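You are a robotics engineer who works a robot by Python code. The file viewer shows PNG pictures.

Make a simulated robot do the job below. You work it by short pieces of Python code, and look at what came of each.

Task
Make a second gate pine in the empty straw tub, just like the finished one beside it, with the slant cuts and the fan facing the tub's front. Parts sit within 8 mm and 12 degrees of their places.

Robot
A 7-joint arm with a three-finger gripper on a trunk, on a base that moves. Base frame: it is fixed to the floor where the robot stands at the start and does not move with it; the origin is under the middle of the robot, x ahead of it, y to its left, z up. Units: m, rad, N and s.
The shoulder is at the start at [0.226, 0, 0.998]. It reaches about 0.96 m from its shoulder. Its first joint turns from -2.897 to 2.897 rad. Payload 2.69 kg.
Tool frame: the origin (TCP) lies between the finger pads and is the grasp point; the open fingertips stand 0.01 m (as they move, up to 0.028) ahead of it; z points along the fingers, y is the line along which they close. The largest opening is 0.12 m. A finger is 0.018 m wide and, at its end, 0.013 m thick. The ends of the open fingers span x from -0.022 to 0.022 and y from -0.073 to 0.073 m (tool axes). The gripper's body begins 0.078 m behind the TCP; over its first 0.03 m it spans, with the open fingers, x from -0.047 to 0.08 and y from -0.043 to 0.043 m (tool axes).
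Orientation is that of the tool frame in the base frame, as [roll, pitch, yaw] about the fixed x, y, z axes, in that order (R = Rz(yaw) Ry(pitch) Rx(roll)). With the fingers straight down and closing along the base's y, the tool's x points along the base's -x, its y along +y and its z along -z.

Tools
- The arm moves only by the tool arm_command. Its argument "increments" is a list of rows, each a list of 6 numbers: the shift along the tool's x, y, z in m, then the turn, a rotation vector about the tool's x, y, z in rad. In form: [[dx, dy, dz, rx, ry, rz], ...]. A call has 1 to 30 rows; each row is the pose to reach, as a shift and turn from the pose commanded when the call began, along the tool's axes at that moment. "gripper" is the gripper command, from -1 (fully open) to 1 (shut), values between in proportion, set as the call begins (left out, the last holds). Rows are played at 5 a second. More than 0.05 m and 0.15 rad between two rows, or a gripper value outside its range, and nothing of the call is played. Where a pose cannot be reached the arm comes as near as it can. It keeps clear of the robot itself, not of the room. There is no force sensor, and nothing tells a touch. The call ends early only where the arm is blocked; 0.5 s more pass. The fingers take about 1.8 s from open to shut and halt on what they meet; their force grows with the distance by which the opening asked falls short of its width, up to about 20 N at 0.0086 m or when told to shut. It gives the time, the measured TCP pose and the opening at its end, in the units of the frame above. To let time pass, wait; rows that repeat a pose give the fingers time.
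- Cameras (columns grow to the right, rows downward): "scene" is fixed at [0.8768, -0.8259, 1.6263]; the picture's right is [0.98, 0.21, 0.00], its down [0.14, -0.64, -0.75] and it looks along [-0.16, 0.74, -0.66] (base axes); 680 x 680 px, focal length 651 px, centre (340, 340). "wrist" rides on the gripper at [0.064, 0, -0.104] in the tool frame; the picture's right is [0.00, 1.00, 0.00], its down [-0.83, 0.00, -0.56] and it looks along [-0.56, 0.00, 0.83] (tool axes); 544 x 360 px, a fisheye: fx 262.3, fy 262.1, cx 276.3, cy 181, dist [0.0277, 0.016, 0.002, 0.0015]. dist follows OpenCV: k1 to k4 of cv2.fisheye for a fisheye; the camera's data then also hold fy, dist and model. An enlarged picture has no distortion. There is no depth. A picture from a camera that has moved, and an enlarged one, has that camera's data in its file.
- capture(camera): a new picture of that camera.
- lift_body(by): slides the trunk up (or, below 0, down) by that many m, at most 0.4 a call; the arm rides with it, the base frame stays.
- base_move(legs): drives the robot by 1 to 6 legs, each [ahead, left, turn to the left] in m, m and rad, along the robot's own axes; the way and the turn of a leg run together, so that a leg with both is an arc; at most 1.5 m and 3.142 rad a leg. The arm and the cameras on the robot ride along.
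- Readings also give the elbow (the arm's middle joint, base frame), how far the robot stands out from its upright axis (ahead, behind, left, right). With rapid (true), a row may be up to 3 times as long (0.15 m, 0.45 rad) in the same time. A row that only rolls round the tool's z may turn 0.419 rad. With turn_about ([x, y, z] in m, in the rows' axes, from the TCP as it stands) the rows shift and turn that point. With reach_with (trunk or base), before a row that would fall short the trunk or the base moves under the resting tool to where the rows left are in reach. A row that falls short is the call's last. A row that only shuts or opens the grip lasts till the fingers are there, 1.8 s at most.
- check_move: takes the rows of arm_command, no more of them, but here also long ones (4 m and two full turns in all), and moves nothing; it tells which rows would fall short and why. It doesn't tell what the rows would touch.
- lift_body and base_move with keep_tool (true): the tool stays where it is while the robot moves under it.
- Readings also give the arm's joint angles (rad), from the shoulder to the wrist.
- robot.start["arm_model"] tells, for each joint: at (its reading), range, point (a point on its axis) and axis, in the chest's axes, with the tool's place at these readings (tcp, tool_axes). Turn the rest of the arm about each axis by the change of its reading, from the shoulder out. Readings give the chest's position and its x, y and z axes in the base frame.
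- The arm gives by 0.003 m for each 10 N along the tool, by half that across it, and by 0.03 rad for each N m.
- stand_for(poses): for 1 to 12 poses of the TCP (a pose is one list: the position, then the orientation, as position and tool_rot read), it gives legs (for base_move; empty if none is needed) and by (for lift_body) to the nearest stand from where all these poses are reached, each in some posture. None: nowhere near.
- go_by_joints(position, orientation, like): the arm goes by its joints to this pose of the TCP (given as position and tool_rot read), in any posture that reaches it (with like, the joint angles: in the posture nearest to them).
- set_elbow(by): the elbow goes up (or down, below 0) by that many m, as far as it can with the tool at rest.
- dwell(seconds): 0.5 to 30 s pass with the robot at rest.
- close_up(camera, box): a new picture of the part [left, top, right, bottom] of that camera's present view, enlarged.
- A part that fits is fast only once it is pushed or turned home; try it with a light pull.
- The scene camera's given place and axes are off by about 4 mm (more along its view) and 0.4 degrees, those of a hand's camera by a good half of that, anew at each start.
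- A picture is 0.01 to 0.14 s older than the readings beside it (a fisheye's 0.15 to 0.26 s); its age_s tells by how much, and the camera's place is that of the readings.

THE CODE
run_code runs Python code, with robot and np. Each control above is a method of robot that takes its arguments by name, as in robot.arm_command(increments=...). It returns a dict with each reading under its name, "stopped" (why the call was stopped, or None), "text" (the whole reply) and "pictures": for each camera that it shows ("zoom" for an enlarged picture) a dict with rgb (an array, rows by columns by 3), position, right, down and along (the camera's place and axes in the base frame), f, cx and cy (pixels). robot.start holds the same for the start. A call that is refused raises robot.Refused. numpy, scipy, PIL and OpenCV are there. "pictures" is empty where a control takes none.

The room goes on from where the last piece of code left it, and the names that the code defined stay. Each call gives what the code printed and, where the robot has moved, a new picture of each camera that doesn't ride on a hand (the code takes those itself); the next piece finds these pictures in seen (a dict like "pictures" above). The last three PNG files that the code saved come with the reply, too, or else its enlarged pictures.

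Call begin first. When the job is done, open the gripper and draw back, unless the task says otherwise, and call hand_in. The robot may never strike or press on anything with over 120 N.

Request:
begin()

```text
The code runs in /workdir/runs/start0.
time: 0.0
position: [0.3745, -0.232, 1.0702]
tool_rot: [3.141, -0.001, -3.141]
opening: 0.12
joint angles: [-0.216, 1.946, 0.796, 2.122, 0.794, 1.943, 0.929]
elbow: [0.5504, 0.0471, 1.1502]
trunk travel left (down, up): [-0.575, 0.038]
robot x, y, heading: [-0.0021, 0.0054, -0.003]
stands out: [0.628, 0.306, 0.306, 0.313]
chest position: [0.1267, 0.0001, 0.9982]
chest axes: [[1.0, 0.0, 0.0], [0.0, 1.0, 0.0], [0.0, 0.0, 1.0]]
at 0 s; pictures: scene
```

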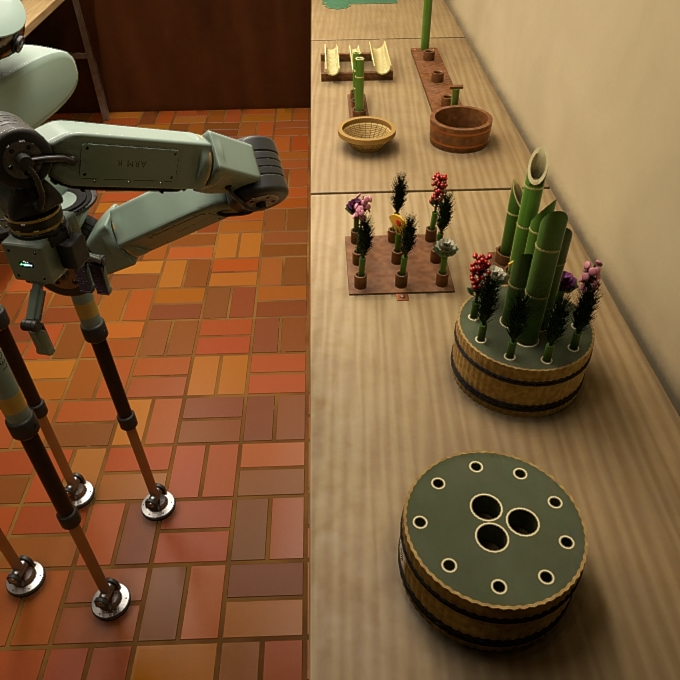

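```python
import json
from PIL import Image
print(robot.start.keys())
print(robot.start['arm_model'])
p=robot.start['pictures']['scene']
print({k:v for k,v in p.items() if k!='rgb'})
def sv(pic,name):
    Image.fromarray(np.asarray(pic['rgb']).astype(np.uint8)).save(name)
r=robot.close_up(camera='scene',box=[430,130,630,420]); sv(r['pictures']['zoom'],'a.png')
r=robot.close_up(camera='scene',box=[330,160,480,310]); sv(r['pictures']['zoom'],'b.png')
r=robot.close_up(camera='scene',box=[380,430,610,660]); sv(r['pictures']['zoom'],'c.png')
print({k:v for k,v in r['pictures']['zoom'].items() if k!='rgb'}, r['pictures']['zoom']['rgb'].shape)
```

```text
dict_keys(['stopped', 'text', 'time', 'position', 'tool_rot', 'opening', 'joint angles', 'elbow', 'trunk travel left (down, up)', 'robot x, y, heading', 'stands out', 'chest position', 'chest axes', 'pictures', 'arm_model'])
{'at': [-0.21642, 1.94552, 0.79604, 2.1218, 0.79482, 1.94185, 0.92921], 'range': [[-2.86234, 2.86234], [-1.15192, 2.16421], [-2.56563, 2.56563], [0.03491, 2.56563], [-2.86234, 2.86234], [-2.00713, 2.00713], [-3.00197, 3.00197]], 'point': [[0.1, 0.0, 0.1], [0.1, 0.0, 0.0], [0.1982, 0.0216, 0.0395], [0.4238, 0.0454, 0.1548], [0.385, -0.0484, 0.2196], [0.2484, -0.2311, 0.3085], [0.2484, -0.2311, 0.2385]], 'axis': [[0.0, 0.0, -1.0], [0.2148, -0.9767, 0.0], [0.9089, 0.1999, 0.3661], [0.4058, -0.627, -0.665], [-0.5581, -0.7461, 0.363], [0.8008, -0.599, 0.0001], [-0.0002, -0.0004, -1.0]], 'slides': [False, False, False, False, False, False, False], 'tcp': [0.2483, -0.2312, 0.0731], 'tool_axes': [[-1.0, 0.0006, 0.0002], [0.0006, 1.0, -0.0004], [-0.0002, -0.0004, -1.0]]}
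{'position': array([ 0.8768, -0.8259,  1.6263]), 'right': array([0.9773, 0.2119, 0.    ]), 'down': array([ 0.1396, -0.6438, -0.7524]), 'along': array([-0.1594,  0.7353, -0.6587]), 'f': 650.8, 'cx': 340.0, 'cy': 340.0, 'age_s': 0.106}
{'position': array([ 0.8768, -0.8259,  1.6263]), 'right': array([0.9773, 0.2119, 0.    ]), 'down': array([ 0.1396, -0.6438, -0.7524]), 'along': array([-0.1594,  0.7353, -0.6587]), 'f': 1924.0, 'cx': -118.3, 'cy': -266.1, 'age_s': 0.106} (680, 680, 3)
at 0 s; pictures: a.png, b.png, c.png
```

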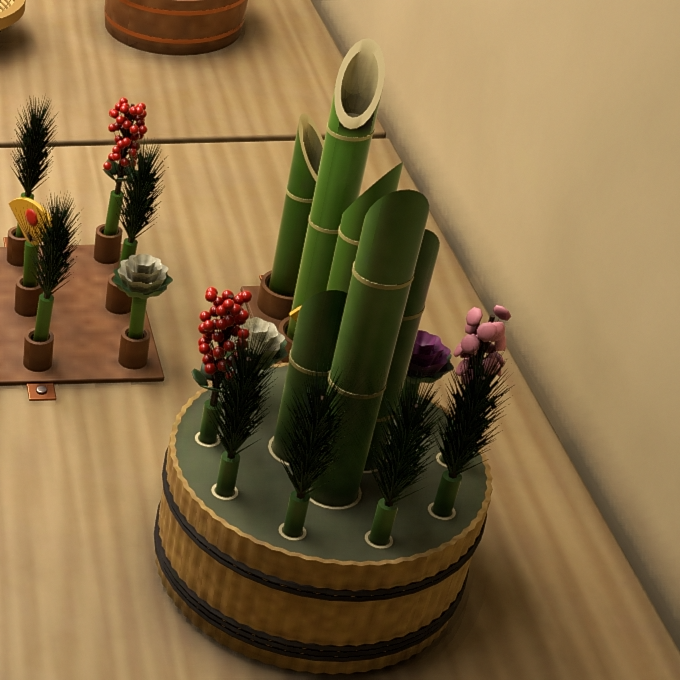

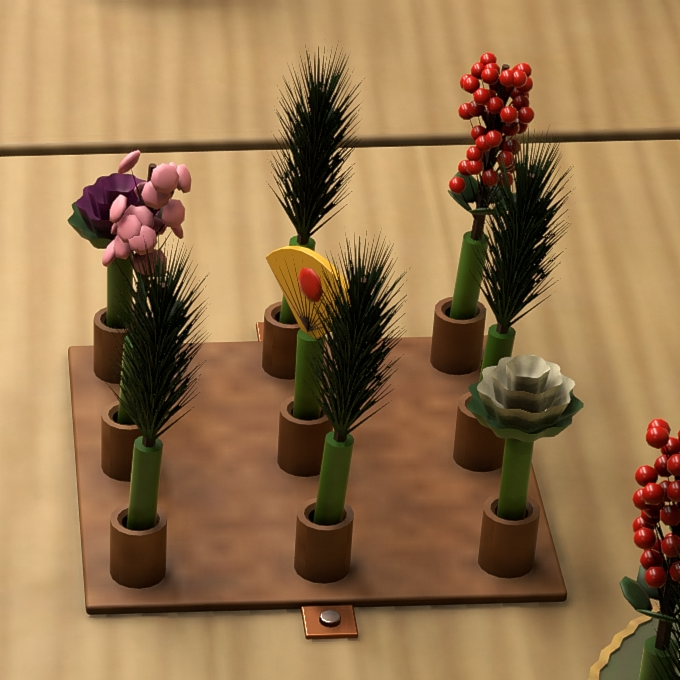

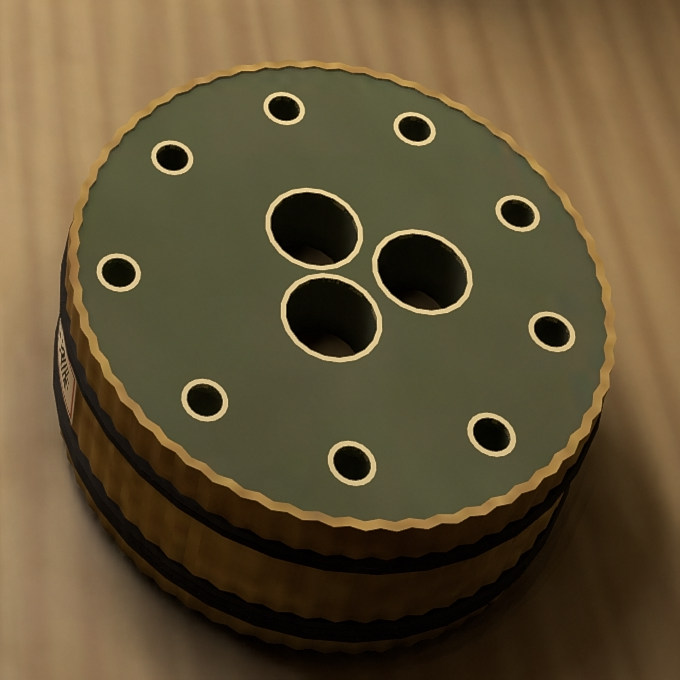

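```python
from scipy.spatial.transform import Rotation as Rot
import cv2, time
np.set_printoptions(precision=4,suppress=True,linewidth=150)
def ray(pic,u,v):
    if pic.get('dist') is not None and 'dist' in pic:
        K=np.array([[pic['f'],0,pic['cx']],[0,pic.get('fy',pic['f']),pic['cy']],[0,0,1.]])
        x,y=cv2.fisheye.undistortPoints(np.array([[[u,v]]],float),K,np.array(pic['dist'],float)).ravel()
    else:
        x=(u-pic['cx'])/pic['f']; y=(v-pic['cy'])/pic['f']
    d=np.array(pic['along'])+x*np.array(pic['right'])+y*np.array(pic['down'])
    return np.array(pic['position']),d/np.linalg.norm(d)
def onz(pic,u,v,z):
    o,d=ray(pic,u,v); return o+d*(z-o[2])/d[2]
def proj(pic,P):
    P=np.atleast_2d(P)-np.array(pic['position'])
    c=np.stack([P@np.array(pic['right']),P@np.array(pic['down']),P@np.array(pic['along'])],1)
    if 'dist' in pic and pic['dist'] is not None:
        r=np.hypot(c[:,0],c[:,1]); th=np.arctan2(r,c[:,2]); k=pic['dist']
        td=th*(1+k[0]*th**2+k[1]*th**4+k[2]*th**6+k[3]*th**8)
        s=td/np.maximum(r,1e-9)
        return np.stack([pic['f']*c[:,0]*s+pic['cx'],pic.get('fy',pic['f'])*c[:,1]*s+pic['cy']],1)
    return np.stack([pic['f']*c[:,0]/c[:,2]+pic['cx'],pic['f']*c[:,1]/c[:,2]+pic['cy']],1)
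def tri(rays):
    A=np.zeros((3,3));b=np.zeros(3)
    for o,d in rays:
        M=np.eye(3)-np.outer(d,d);A+=M;b+=M@o
    P=np.linalg.solve(A,b)
    return P,[float(np.linalg.norm(np.cross(P-o,d))) for o,d in rays]
S0=robot.start['pictures']['scene']
for z in (0.7,0.8,0.9):
    print(z,[onz(S0,u,v,z) for u,v in [(310,200),(310,670),(500,523),(525,330),(400,265)]])
print('feet',[onz(S0,u,v,0.0) for u,v in [(157,510),(110,605),(22,583),(78,495)]])
r=robot.capture(camera='wrist'); print(r['text']); w=r['pictures']['wrist']; sv(w,'a.png'); print({k:v for k,v in w.items() if k!='rgb'})
r=robot.close_up(camera='scene',box=[300,0,520,220]); sv(r['pictures']['zoom'],'b.png')
```

```text
0.7 [array([0.4396, 0.785 , 0.7   ]), array([ 0.7578, -0.4705,  0.7   ]), array([ 1.0047, -0.1805,  0.7   ]), array([1.0432, 0.327 , 0.7   ]), array([0.7385, 0.5167, 0.7   ])]
0.8 [array([0.4868, 0.6111, 0.8   ]), array([ 0.7706, -0.5089,  0.8   ]), array([ 0.9909, -0.2502,  0.8   ]), array([1.0253, 0.2025, 0.8   ]), array([0.7535, 0.3717, 0.8   ])]
0.9 [array([0.534 , 0.4372, 0.9   ]), array([ 0.7835, -0.5473,  0.9   ]), array([ 0.9771, -0.3198,  0.9   ]), array([1.0073, 0.0781, 0.9   ]), array([0.7684, 0.2268, 0.9   ])]
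feet [array([0.1205, 0.1392, 0.    ]), array([ 0.1219, -0.1548,  0.    ]), array([-0.1354, -0.1485, -0.    ]), array([-0.1317,  0.1381,  0.    ])]
taken
{'position': array([ 0.3092, -0.2307,  1.1741]), 'right': array([-0.0026,  1.    ,  0.    ]), 'down': array([0.8322, 0.0021, 0.5545]), 'along': array([ 0.5545,  0.0015, -0.8322]), 'f': 262.3, 'cx': 276.3, 'cy': 181.0, 'fy': 262.1, 'dist': array([0.0277, 0.016 , 0.002 , 0.0015]), 'model': 'fisheye', 'age_s': 0.18}
at 0 s; pictures: a.png, b.png
```

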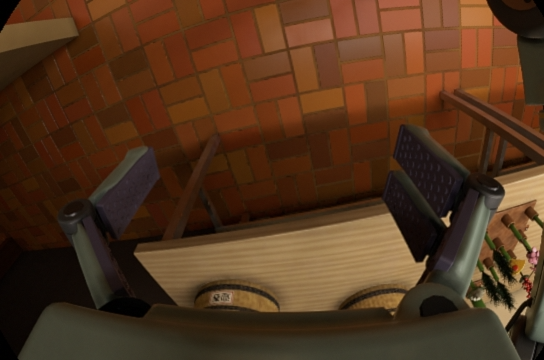

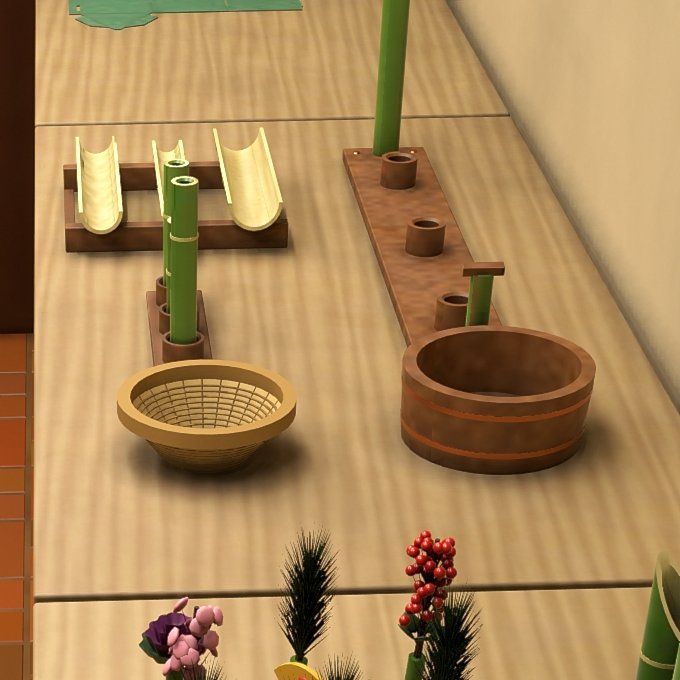

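```python
print(tri([ray(S0,402,555),ray(w,221,297)]))
r=robot.close_up(camera='wrist',box=[180,230,420,350]); z1=r['pictures']['zoom']; sv(z1,'a.png');print({k:v for k,v in z1.items() if k!='rgb'}, z1['rgb'].shape)
r=robot.close_up(camera='wrist',box=[440,190,544,320]); z2=r['pictures']['zoom']; sv(z2,'b.png');print({k:v for k,v in z2.items() if k!='rgb'}, z2['rgb'].shape)
print(r.keys())
```

```text
(array([ 0.8592, -0.3601,  0.8469]), [0.0005431351406301569, 0.0005431351406301153])
{'position': array([ 0.3092, -0.2307,  1.1741]), 'right': array([-0.0026,  1.    ,  0.    ]), 'down': array([0.8322, 0.0021, 0.5545]), 'along': array([ 0.5545,  0.0015, -0.8322]), 'f': 477.1, 'cx': 210.1, 'cy': 30.3, 'age_s': 0.18} (544, 544, 3)
{'position': array([ 0.3092, -0.2307,  1.1741]), 'right': array([-0.0026,  1.    ,  0.    ]), 'down': array([0.8322, 0.0021, 0.5545]), 'along': array([ 0.5545,  0.0015, -0.8322]), 'f': 561.2, 'cx': -397.7, 'cy': 16.2, 'age_s': 0.18} (544, 544, 3)
dict_keys(['stopped', 'text', '2.14 times; it has an f, cx and cy of its own', 'pictures'])
at 0 s; pictures: a.png, b.png
```

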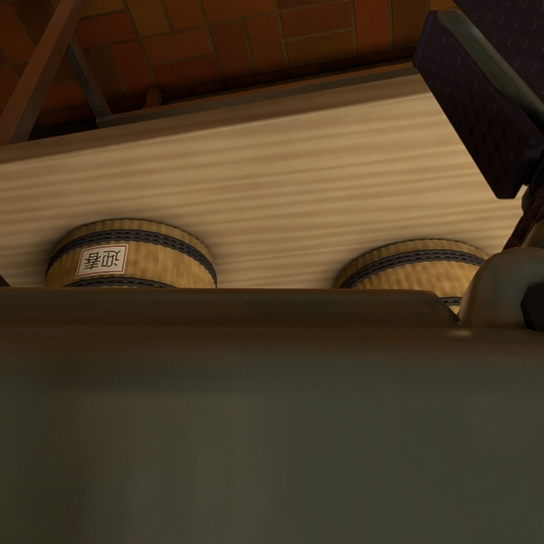

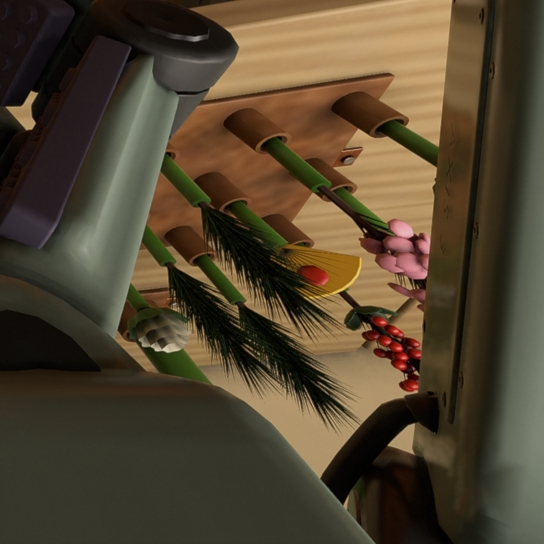

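```python
AM=robot.start['arm_model']
Q0=np.array(AM['at']); QR=np.array(AM['range']); PT=np.array(AM['point']); AX=np.array(AM['axis']); AX/=np.linalg.norm(AX,axis=1)[:,None]
TCP0=np.array(AM['tcp']); TA0=np.array(AM['tool_axes']).T
state=dict(robot.start)
def upd(r):
    for k in ('time','position','tool_rot','opening','joint angles','elbow','trunk travel left (down, up)','robot x, y, heading','stands out','chest position','chest axes'):
        if k in r: state[k]=r[k]
    return r
def curp(): return np.array(state['position'],float)
def curR(): return Rot.from_euler('xyz',state['tool_rot']).as_matrix()
def eul(R): return Rot.from_matrix(R).as_euler('xyz')
def fk(q,chest=None,CA=None):
    if chest is None: chest=np.array(state['chest position']); CA=np.array(state['chest axes']).T
    R=np.eye(3);t=np.zeros(3);pts=[];axs=[]
    for i in range(7):
        pts.append(R@PT[i]+t);axs.append(R@AX[i])
        Ri=Rot.from_rotvec(AX[i]*(q[i]-Q0[i])).as_matrix()
        t=R@(PT[i]-Ri@PT[i])+t; R=R@Ri
    p=R@TCP0+t
    return CA@p+chest, CA@R@TA0, (CA@np.array(pts).T).T+chest, (CA@np.array(axs).T).T
def Rtool(yaw,tilt,roll=0.):
    # fingers point along heading yaw, tilt below horizontal (deg); camera on top for roll=0
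    y=np.radians(yaw);t=np.radians(tilt)
    z=np.array([np.cos(y)*np.cos(t),np.sin(y)*np.cos(t),-np.sin(t)])
    x=np.array([np.cos(y)*np.sin(t),np.sin(y)*np.sin(t),np.cos(t)])
    R=np.stack([x,np.cross(z,x),z],1)
    return R@Rot.from_rotvec([0,0,np.radians(roll)]).as_matrix()
def ik(p,R,q0,chest=None,CA=None,it=100):
    q=np.array(q0,float)
    for k in range(it):
        pp,RR,pts,axs=fk(q,chest,CA)
        e=np.r_[p-pp,0.3*Rot.from_matrix(R@RR.T).as_rotvec()]
        if np.linalg.norm(e)<1e-4: break
        J=np.vstack([np.cross(axs,pp-pts).T,0.3*axs.T])
        dq=J.T@np.linalg.solve(J@J.T+1e-4*np.eye(6),e)
        dq*=min(1,0.3/np.abs(dq).max())
        q=np.clip(q+dq,QR[:,0],QR[:,1])
    return q,np.linalg.norm(e)
def rows_to(wps,step=0.03,rstep=0.1,p0=None,R0=None):
    if p0 is None: p0=curp();R0=curR()
    rows=[];pa,Ra=p0,R0
    for p,R in wps:
        p=np.array(p,float)
        rv=Rot.from_matrix(Ra.T@R).as_rotvec()
        n=max(1,int(np.ceil(max(np.linalg.norm(p-pa)/step,np.linalg.norm(rv)/rstep))))
        for i in range(1,n+1):
            pi=pa+(p-pa)*i/n; Ri=Ra@Rot.from_rotvec(rv*i/n).as_matrix()
            rows.append([float(a) for a in np.r_[R0.T@(pi-p0),Rot.from_matrix(R0.T@Ri).as_rotvec()]])
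        pa,Ra=p,R
    return rows
def show():
    print('t',state['time'],'p',curp(),'rot',np.array(state['tool_rot']),'open',state['opening'],'q',np.array(state['joint angles']),'elbow',state['elbow'],'base',state['robot x, y, heading'])
pp,RR,pts,axs=fk(state['joint angles']); print(pp,eul(RR)); print(pts)
print(fk(np.zeros(7))[2], fk(np.zeros(7))[3])
rng=np.random.default_rng(0)
def sols(p,R,n=30,chest=None,CA=None):
    out=[]
    for i in range(n):
        q,e=ik(np.array(p),R,rng.uniform(QR[:,0],QR[:,1])*0.8,chest,CA)
        if e<1e-3:
            out.append((q,fk(q,chest,CA)[2][3],np.min(np.minimum(q-QR[:,0],QR[:,1]-q))))
    return sorted(out,key=lambda a:-a[2])
for s in sols([0.75,-0.35,1.15],Rtool(14,30))[:12]: print(s)
```

```text
[ 0.3749 -0.2308  1.0713] [3.1405 0.0005 3.1403]
[[ 0.2267  0.0001  1.0982]
 [ 0.2267  0.0001  0.9982]
 [ 0.3249  0.0217  1.0377]
 [ 0.5504  0.0453  1.1532]
 [ 0.5116 -0.0484  1.2179]
 [ 0.3748 -0.2311  1.3067]
 [ 0.3748 -0.231   1.2367]]
[[0.2267 0.0001 1.0982]
 [0.2267 0.0001 0.9982]
 [0.2267 0.0001 0.8902]
 [0.262  0.0002 0.6382]
 [0.2268 0.0002 0.523 ]
 [0.2268 0.0002 0.2782]
 [0.2268 0.0002 0.2082]] [[ 0.      0.     -1.    ]
 [ 0.0001 -1.      0.    ]
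 [ 0.0001  0.     -1.    ]
 [ 0.     -1.     -0.    ]
 [ 0.      0.0001 -1.    ]
 [ 0.0001 -1.     -0.0001]
 [ 0.      0.0002 -1.    ]]
(array([ 1.4083,  1.5158, -0.7179,  1.4696, -1.5076,  1.3862, -0.1997]), array([ 0.3081, -0.3523,  1.0049]), np.float64(0.6209147585716699))
(array([ 1.575 ,  1.7085, -0.995 ,  1.4697, -1.2062,  1.1375, -0.2562]), array([ 0.2549, -0.354 ,  1.0666]), np.float64(0.4556923548337388))
(array([ 1.0806,  1.342 , -0.2567,  1.4697, -1.9219,  1.75  , -0.2522]), array([ 0.4034, -0.3118,  0.9498]), np.float64(0.25714246733396484))
(array([ 0.928 ,  1.3186, -0.0537,  1.4698, -2.1048,  1.8856, -0.3184]), array([ 0.4425, -0.2848,  0.9425]), np.float64(0.1214992700530686))
(array([ 0.9096,  1.3179, -0.0294,  1.4697, -2.1275,  1.9008, -0.3282]), array([ 0.4471, -0.2813,  0.9423]), np.float64(0.1063308143877999))
(array([ 1.1639,  1.3681, -0.369 ,  1.4702,  1.3178, -1.6686,  2.9153]), array([ 0.3807, -0.3248,  0.958 ]), np.float64(0.08662381188389379))
(array([ 0.0521,  2.0522,  1.3676,  1.4701, -0.9507, -1.9411,  1.6249]), array([ 0.5403, -0.0509,  1.1712]), np.float64(0.06599572521410701))
(array([ 0.8186,  1.3207,  0.091 ,  1.4695, -2.2448,  1.9728, -0.3828]), array([ 0.4687, -0.2631,  0.9432]), np.float64(0.03428962880893072))
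(array([ 0.7848,  1.3244,  0.1357,  1.4696, -2.2905,  1.9981, -0.4058]), array([ 0.4765, -0.256 ,  0.9443]), np.float64(0.009071948501732097))
(array([ 0.0738,  1.974 ,  1.288 ,  1.4699,  2.3014,  2.0038, -1.4623]), array([ 0.5506, -0.0578,  1.1486]), np.float64(0.0033591074516770014))
(array([ 0.7721,  1.3262,  0.1526,  1.4696, -2.3082,  2.0071, -0.415 ]), array([ 0.4793, -0.2533,  0.9449]), np.float64(0.0))
(array([ 0.7721,  1.3262,  0.1526,  1.4696, -2.3082,  2.0071, -0.415 ]), array([ 0.4793, -0.2533,  0.9449]), np.float64(0.0))
at 0 s; pictures: none, as the robot has not moved
```

```python
R=Rtool(10,12); p=np.array([0.68,-0.36,1.15])
ss=sols(p,R,40)
for s in ss[:5]: print(s)
r=upd(robot.go_by_joints(position=p.tolist(),orientation=eul(R).tolist(),like=ss[0][0].tolist())); print(r['text'])
def cap(name='a.png',scale=2):
    r=robot.capture(camera='wrist'); w=r['pictures']['wrist']
    if name: Image.fromarray(w['rgb'].astype(np.uint8)).resize((544*scale,360*scale),Image.LANCZOS).save(name)
    return w
def zoom(cam,box,name=None):
    r=robot.close_up(camera=cam,box=[int(round(b)) for b in box]); z=r['pictures']['zoom']
    if name: sv(z,name)
    return z
robot.dwell(seconds=0.5)
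W1=cap()
```

```text
(array([ 1.5845,  1.2422, -0.6299,  1.8042, -1.5491,  1.1874, -0.1531]), array([ 0.2428, -0.3501,  0.909 ]), np.float64(0.761440639504577))
(array([ 1.6838,  1.3213, -0.7561,  1.8042, -1.4468,  1.064 , -0.163 ]), array([ 0.2108, -0.3556,  0.9342]), np.float64(0.7614139505770066))
(array([ 1.4011,  1.1446, -0.4063,  1.8041, -1.7017,  1.3833, -0.1643]), array([ 0.2982, -0.3339,  0.8789]), np.float64(0.6237903641425651))
(array([ 1.3585,  1.1292, -0.3555,  1.8041, -1.7334,  1.4248, -0.1704]), array([ 0.3104, -0.3293,  0.8742]), np.float64(0.5823579199143432))
(array([ 1.3305,  1.1202, -0.3223,  1.8041, -1.7541,  1.4509, -0.1751]), array([ 0.3182, -0.3262,  0.8716]), np.float64(0.5562582214045955))
Traceback (most recent call last):
  File "code5", line 5, in <module>
    r=upd(robot.go_by_joints(position=p.tolist(),orientation=eul(R).tolist(),like=ss[0][0].tolist())); print(r['text'])
          ~~~~~~~~~~~~~~~~~~^^^^^^^^^^^^^^^^^^^^^^^^^^^^^^^^^^^^^^^^^^^^^^^^^^^^^^^^^^^^^^^^^^^^^^^^
Refused: it found no way there; nothing moved
at 0 s; pictures: scene
```

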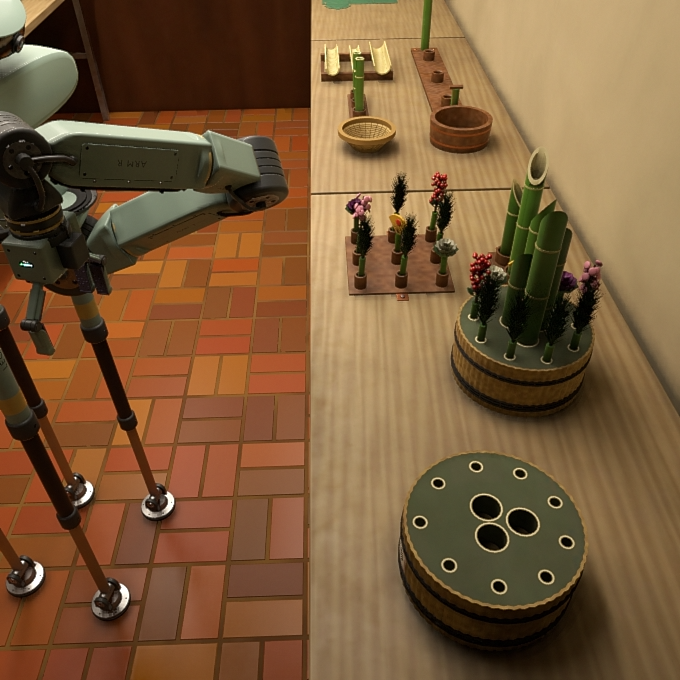

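```python
def cap(name='a.png',scale=2):
    r=robot.capture(camera='wrist'); w=r['pictures']['wrist']
    if name: Image.fromarray(w['rgb'].astype(np.uint8)).resize((544*scale,360*scale),Image.LANCZOS).save(name)
    return w
def zoom(cam,box,name=None):
    r=robot.close_up(camera=cam,box=[int(round(b)) for b in box]); z=r['pictures']['zoom']
    if name: sv(z,name)
    return z
def sim(wps,n=10):
    q=np.array(state['joint angles']);pa,Ra=curp(),curR()
    for p,R in wps:
        p=np.array(p);rv=Rot.from_matrix(Ra.T@R).as_rotvec()
        for i in range(1,n+1):
            q,e=ik(pa+(p-pa)*i/n,Ra@Rot.from_rotvec(rv*i/n).as_matrix(),q)
        pa,Ra=p,R
        print(q,round(e,4),fk(q)[2][3])
def chk(wps):
    r=robot.check_move(increments=rows_to(wps,step=0.15,rstep=0.4)); print(r['text'])
wps=[([0.45,-0.3,1.1],Rtool(-90,90)),([0.6,-0.38,1.13],Rtool(-45,45)),([0.70,-0.36,1.15],Rtool(0,15))]
sim(wps); chk(wps)
```

```text
[-0.2249  2.1642  1.0526  1.7973  0.8463  1.8488 -0.2693] 0.0001 [0.5149 0.0346 1.2141]
[-0.4183  2.1642  1.0971  1.9143  1.4778  1.2633 -0.9687] 0.0001 [0.5039 0.089  1.2129]
[-0.1102  2.1642  1.4121  1.8669  2.2547  1.7754 -1.6666] 0.0001 [ 0.5241 -0.0021  1.2042]
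every row is in reach
at 0 s; pictures: scene
```

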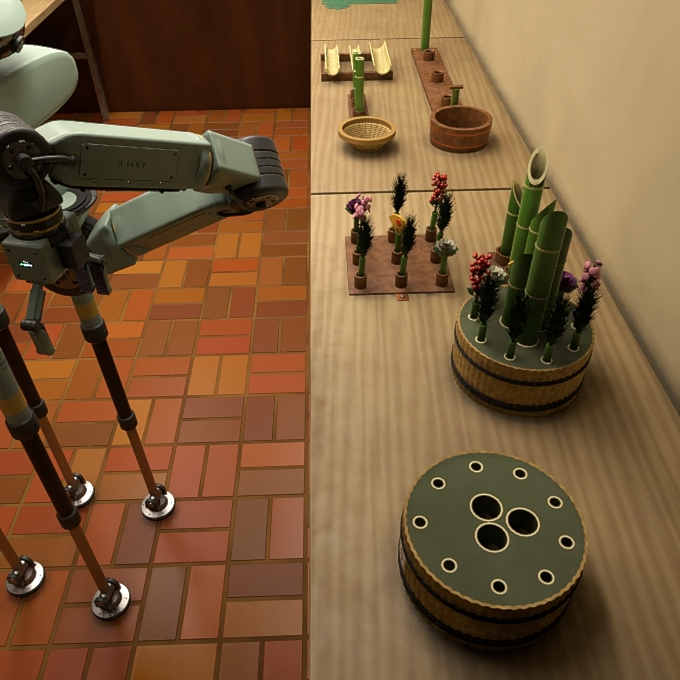

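```python
cmd={'p':curp(),'R':curR()}
def move(wps,step=0.03,rstep=0.1,grip=None,hold=0,verbose=True,rel_cmd=False):
    # straight lines through waypoints, split into calls of 30 rows
    pa,Ra=curp(),curR()
    if rel_cmd: pa,Ra=cmd['p'],cmd['R']
    poses=[];p0,R0=pa,Ra
    for p,R in wps:
        p=np.array(p,float); rv=Rot.from_matrix(Ra.T@R).as_rotvec()
        n=max(1,int(np.ceil(max(np.linalg.norm(p-pa)/step,np.linalg.norm(rv)/rstep))))
        for i in range(1,n+1): poses.append((pa+(p-pa)*i/n,Ra@Rot.from_rotvec(rv*i/n).as_matrix()))
        pa,Ra=p,R
    poses+= [poses[-1]]*hold
    while poses:
        ch=poses[:30];poses=poses[30:]
        rows=[[float(a) for a in np.r_[R0.T@(p-p0),Rot.from_matrix(R0.T@R).as_rotvec()]] for p,R in ch]
        kw={} if grip is None else {'gripper':float(grip)}
        r=upd(robot.arm_command(increments=rows,**kw))
        p0,R0=ch[-1]; cmd['p'],cmd['R']=p0,R0
        if r['stopped']:
            print('STOPPED',r['text']); cmd['p'],cmd['R']=curp(),curR(); raise RuntimeError('stopped')
    if verbose:
        print('err mm',(curp()-pa)*1000,'deg',np.degrees(Rot.from_matrix(curR()@Ra.T).as_rotvec())); show()
    return r
r=move(wps); print(r['text']); print(r['pictures'].keys())
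robot.dwell(seconds=0.5)
W1=cap()
```

```text
err mm [-0.7  0.2  2.1] deg [-0.0235 -0.0575  0.0837]
t 8.4 p [ 0.6993 -0.3598  1.1521] rot [ 3.14  -1.31   0.003] open 0.12 q [-0.093  2.079  1.354  1.866  2.335  1.84  -1.604] elbow [0.5377, -0.0079, 1.1811] base [-0.0021, 0.0054, -0.003]
time: 8.4
position: [0.6993, -0.3598, 1.1521]
tool_rot: [3.14, -1.31, 0.003]
opening: 0.12
joint angles: [-0.093, 2.079, 1.354, 1.866, 2.335, 1.84, -1.604]
elbow: [0.5377, -0.0079, 1.1811]
joints allow a turn about the tool's z of: [4.538, -1.571]
trunk travel left (down, up): [-0.575, 0.038]
robot x, y, heading: [-0.0021, 0.0054, -0.003]
stands out: [0.715, 0.306, 0.306, 0.441]
chest position: [0.1267, 0.0002, 0.9982]
chest axes: [[1.0, 0.0, 0.0], [0.0, 1.0, -0.0001], [0.0, 0.0001, 1.0]]
dict_keys([])
at 9 s; pictures: scene, a.png
```

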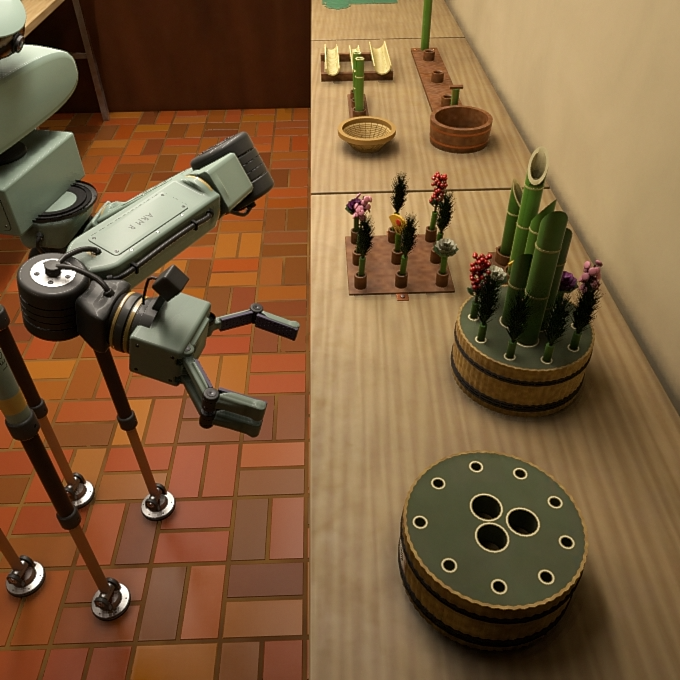

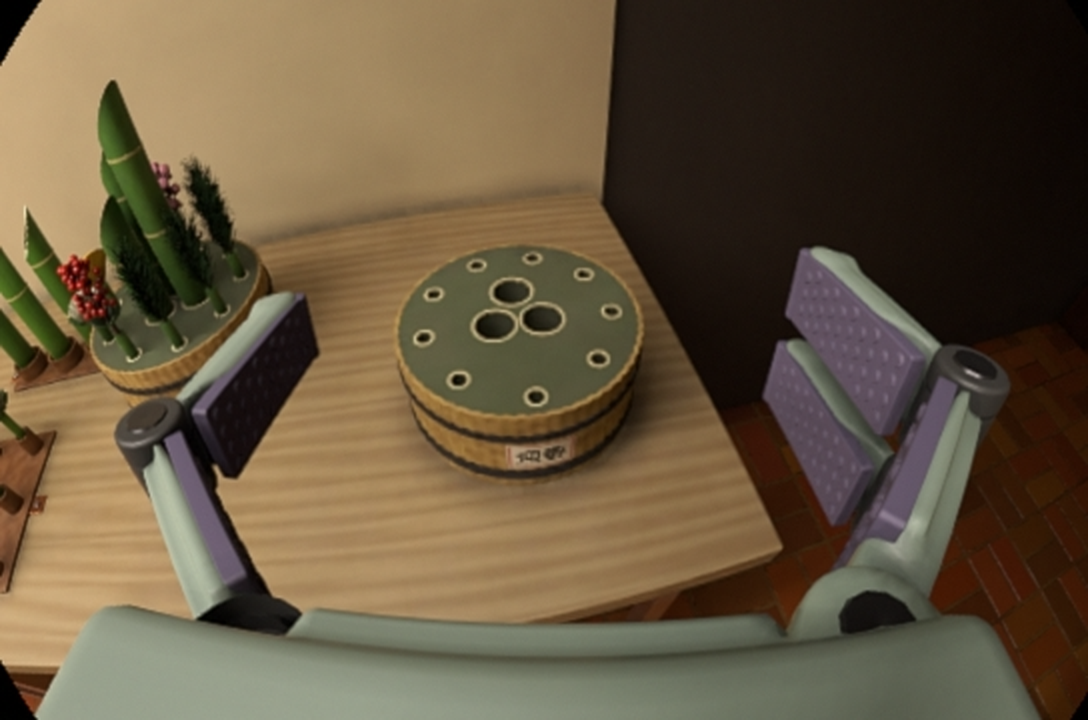

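```python
V={}
def rec(name,z):
    z=dict(z); z['tcp']=curp(); z['Rt']=curR(); z['q']=np.array(state['joint angles']); V[name]=z; return z
rec('W1',W1)
rec('E1',zoom('wrist',[190,110,330,250],'a.png'))
rec('F1',zoom('wrist',[0,30,170,200],'b.png'))
wps=[([0.72,-0.05,1.2],Rtool(10,15)),([0.72,0.15,1.2],Rtool(0,15))]
sim(wps);chk(wps)
```

```text
[-0.9118  1.9005  0.8879  2.2088  2.2246  1.7618 -1.3174] 0.0 [0.4525 0.2471 1.1359]
[-1.3277  1.5007  0.6765  2.1565  2.0229  1.3758 -0.6795] 0.0 [0.335  0.3454 1.0004]
every row is in reach
at 9 s; pictures: scene, a.png, b.png
```

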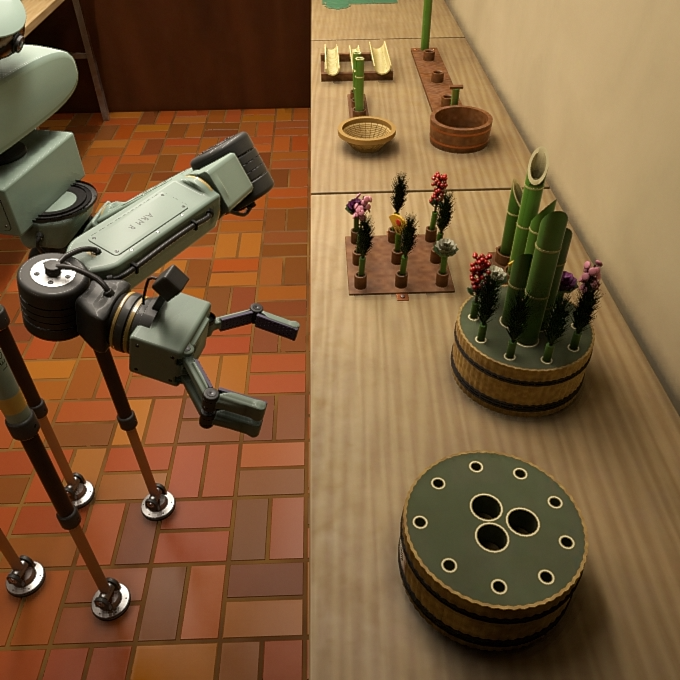

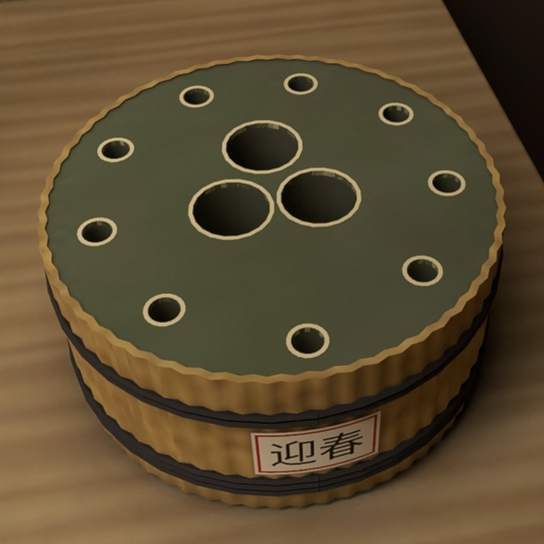

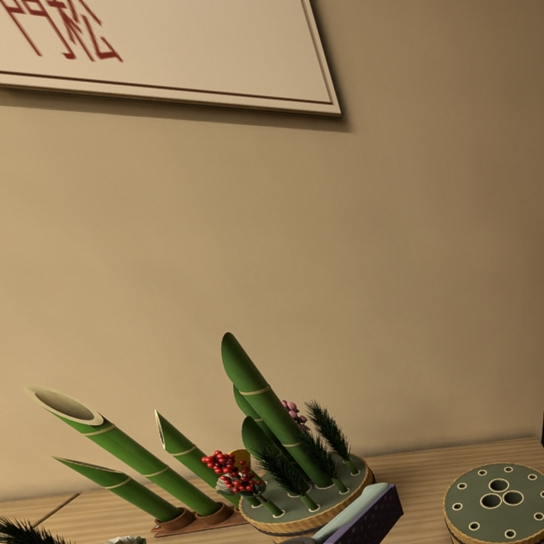

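```python
move([([0.76,-0.08,1.2],Rtool(20,10))])
robot.dwell(seconds=0.5)
rec('W2',cap('a.png'))
rec('F2',zoom('wrist',[150,20,330,240],'b.png'))
```

```text
err mm [ 0.6  1.5 -1.4] deg [-0.1214 -0.0896 -0.4262]
t 11.3 p [ 0.7606 -0.0785  1.1986] rot [ 3.127 -1.397  0.356] open 0.12 q [-0.759  2.04   1.119  2.072  2.365  1.82  -1.487] elbow [0.476, 0.1921, 1.1745] base [-0.0021, 0.0054, -0.003]
at 12 s; pictures: scene, a.png, b.png
```

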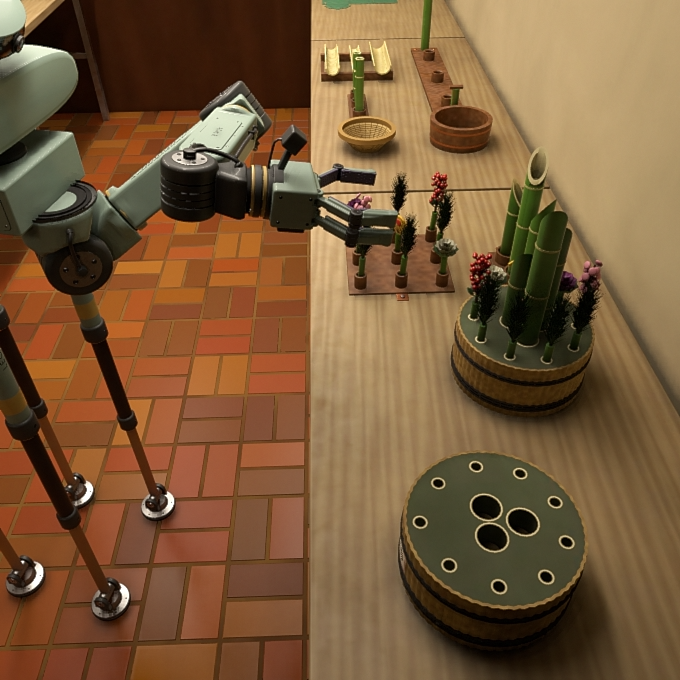

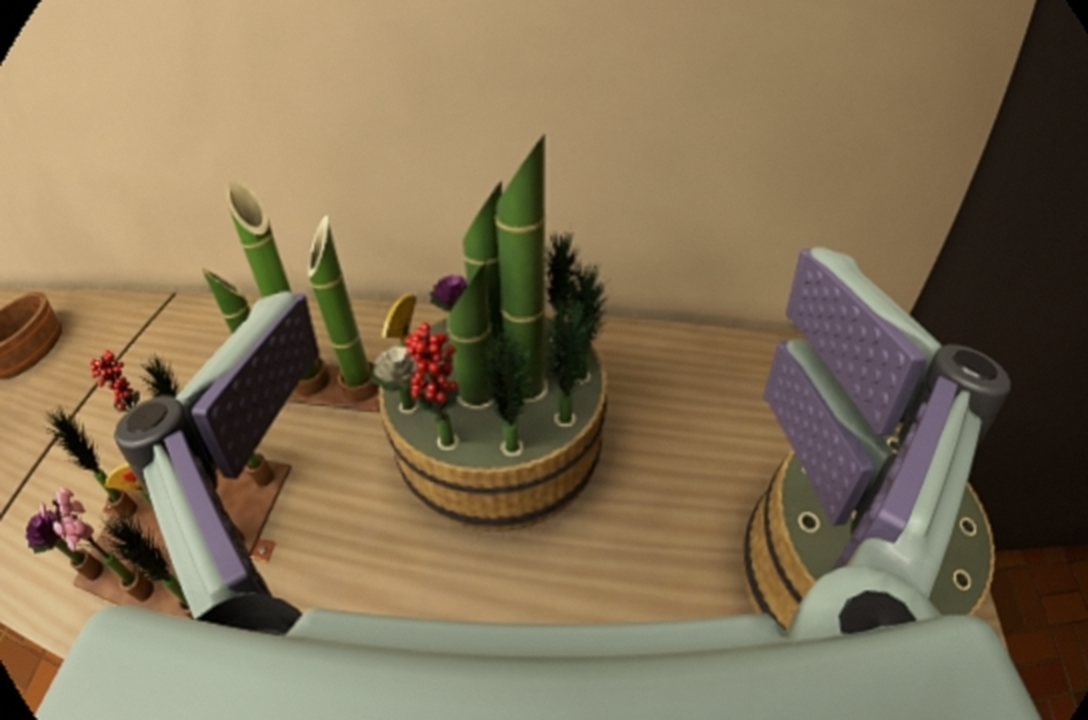

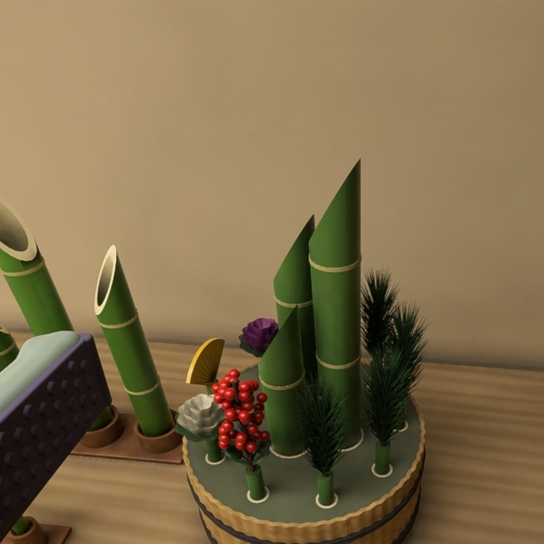

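```python
wps=[([0.70,0.15,1.22],Rtool(5,10)),([0.76,0.33,1.2],Rtool(-25,10))]
sim(wps);chk(wps)
move(wps)
robot.dwell(seconds=0.5)
rec('W3',cap('a.png'))
```

```text
[-1.4196  1.5805  0.7007  2.2305  2.0859  1.3287 -0.838 ] 0.0 [0.3034 0.3523 1.0287]
[-1.3324  1.398   0.5823  1.4368  1.3485  1.2285  0.4102] 0.0 [0.3305 0.3451 0.9654]
every row is in reach
err mm [-2.4 -2.4  2.3] deg [-0.1022  0.2514  0.2316]
t 15.3 p [0.7576 0.3276 1.2023] rot [ 3.122 -1.393 -0.413] open 0.12 q [-1.325  1.395  0.567  1.443  1.363  1.241  0.394] elbow [0.3332, 0.3426, 0.9641] base [-0.0021, 0.0054, -0.003]
at 16 s; pictures: scene, a.png
```

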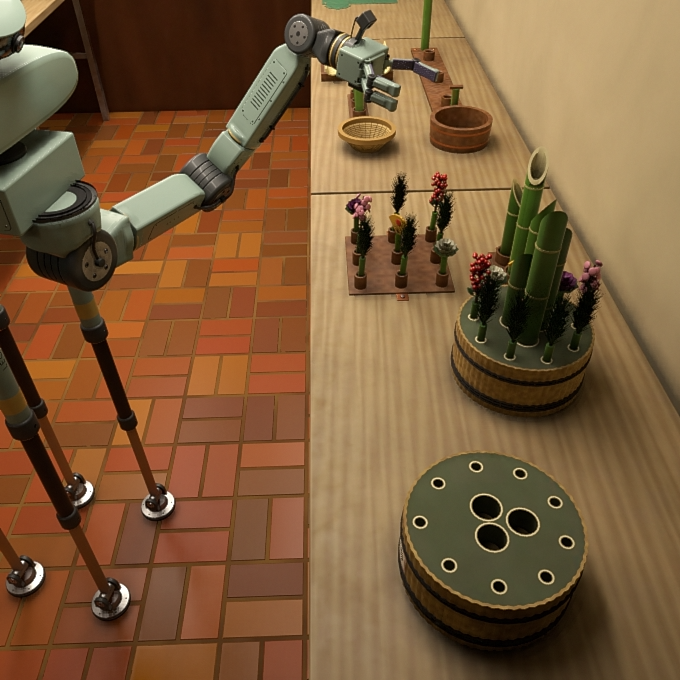

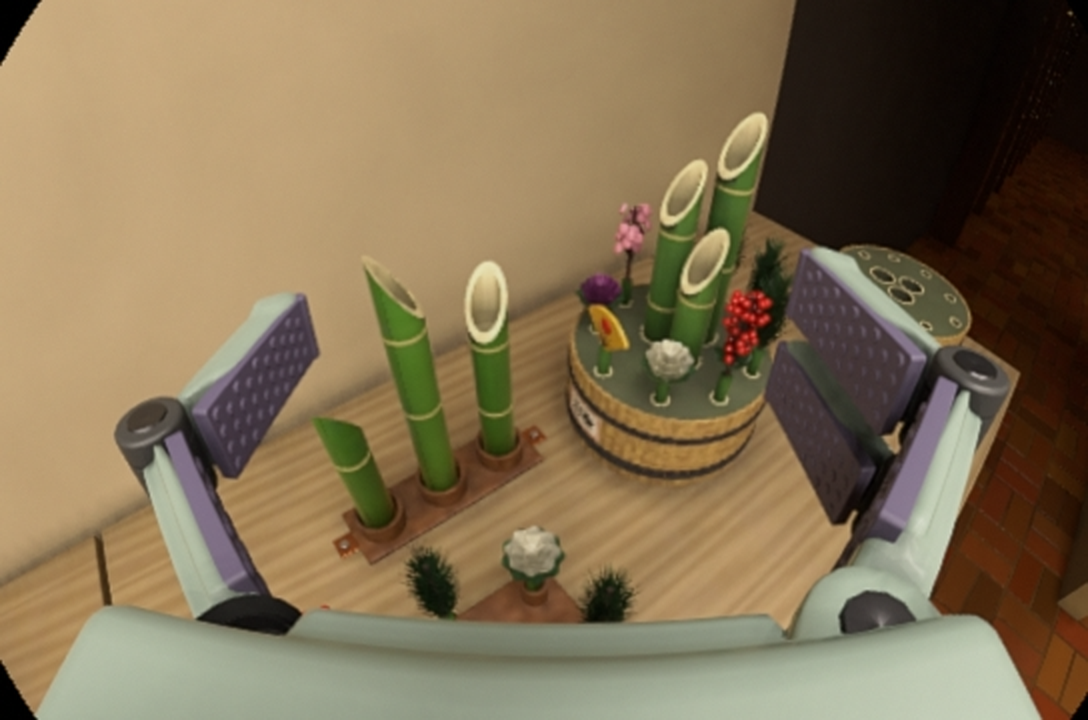

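```python
rec('F3',zoom('wrist',[260,50,410,240],'a.png'))
rec('P3',zoom('wrist',[130,120,290,285],'b.png'))
rec('F3b',zoom('wrist',[275,130,345,215],'c.png'))
```

```text
at 16 s; pictures: a.png, b.png, c.png
```

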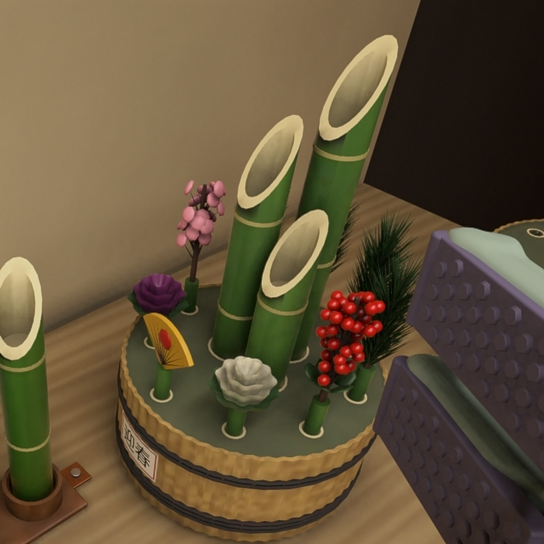

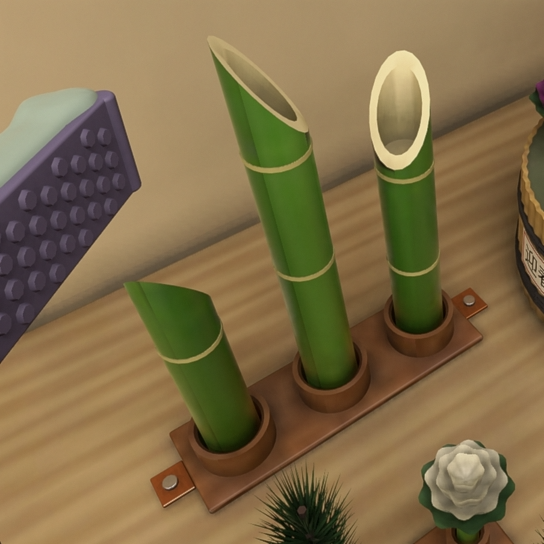

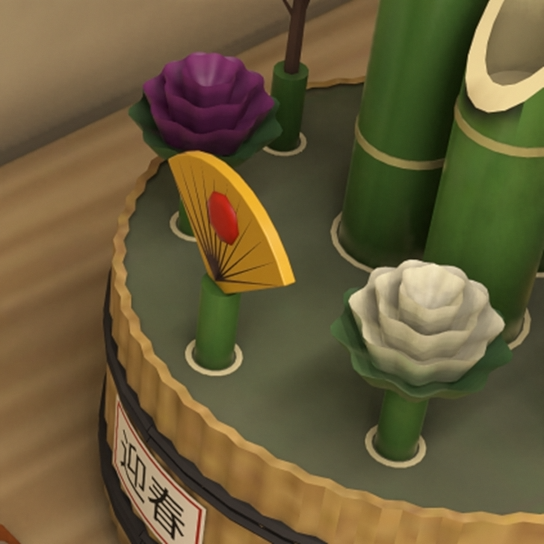

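```python
wps=[([0.70,0.33,1.2],Rtool(14,-20))]
sim(wps);chk(wps)
move(wps)
robot.dwell(seconds=0.5)
rec('W4',cap('a.png'))
wps=[([0.60,0.33,1.12],Rtool(14,15))]
sim(wps);chk(wps)
```

```text
[-1.3947  0.9404  0.6271  2.1732  2.5574  0.8113 -0.3612] 0.0 [0.3009 0.2994 0.8092]
every row is in reach
err mm [ 0.2  0.3 -0.5] deg [ 0.0211 -0.333  -0.111 ]
t 18.0 p [0.7002 0.3303 1.1995] rot [ 0.003 -1.216 -2.902] open 0.12 q [-1.363  0.922  0.597  2.169  2.555  0.817 -0.328] elbow [0.308, 0.2957, 0.8023] base [-0.0021, 0.0054, -0.003]
[-1.6549  1.1121  0.5609  2.2813  2.0206  1.4559 -0.3719] 0.0 [0.2162 0.337  0.8641]
every row is in reach
at 18 s; pictures: scene, a.png
```

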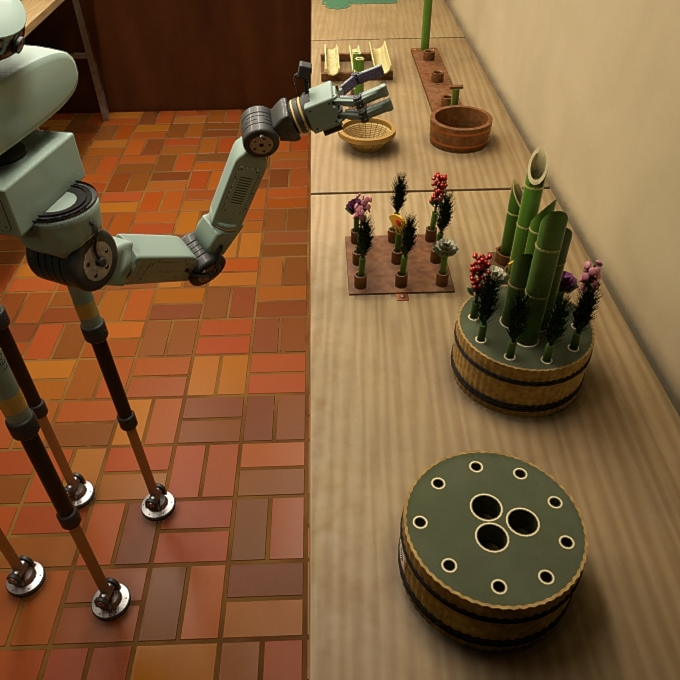

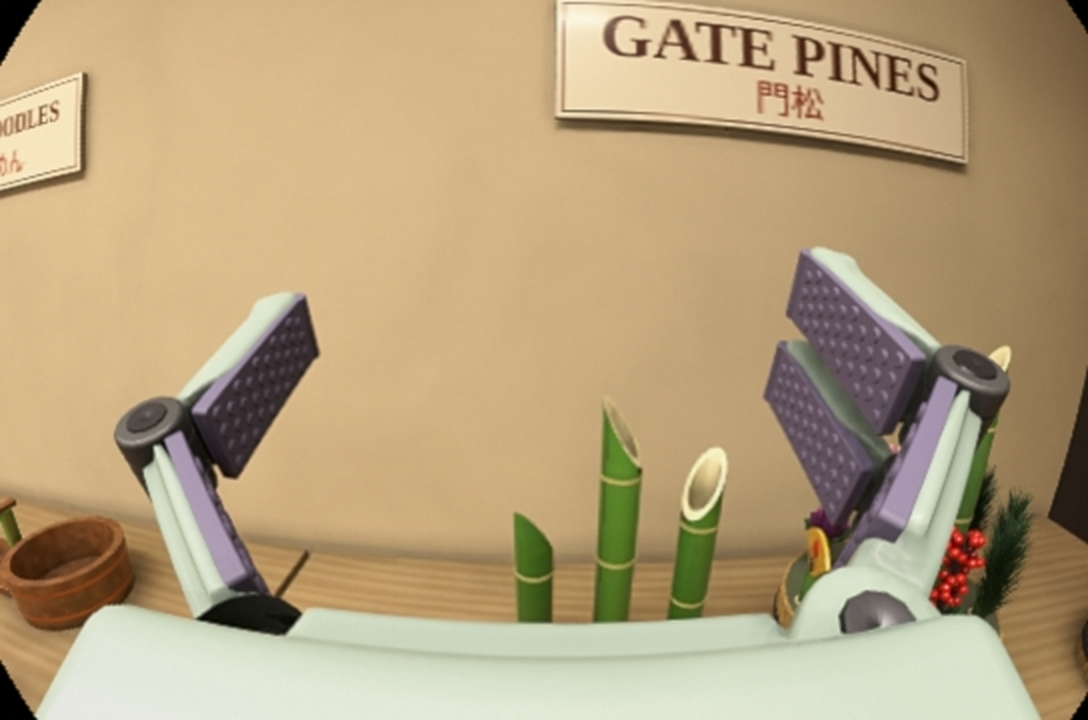

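```python
rec('P4',zoom('wrist',[240,185,380,315],'c.png'))
move(wps)
robot.dwell(seconds=0.5)
rec('W5',cap('a.png'))
rec('R5',zoom('wrist',[170,120,380,310],'b.png'))
```

```text
err mm [ 0.6 -0.8 -1.4] deg [0.3712 0.1469 0.1912]
t 20.3 p [0.6006 0.3292 1.1186] rot [-3.115 -1.308  0.222] open 0.12 q [-1.66   1.11   0.565  2.286  2.026  1.456 -0.37 ] elbow [0.2129, 0.3329, 0.8637] base [-0.0021, 0.0054, -0.003]
at 21 s; pictures: scene, c.png, a.png, b.png
```

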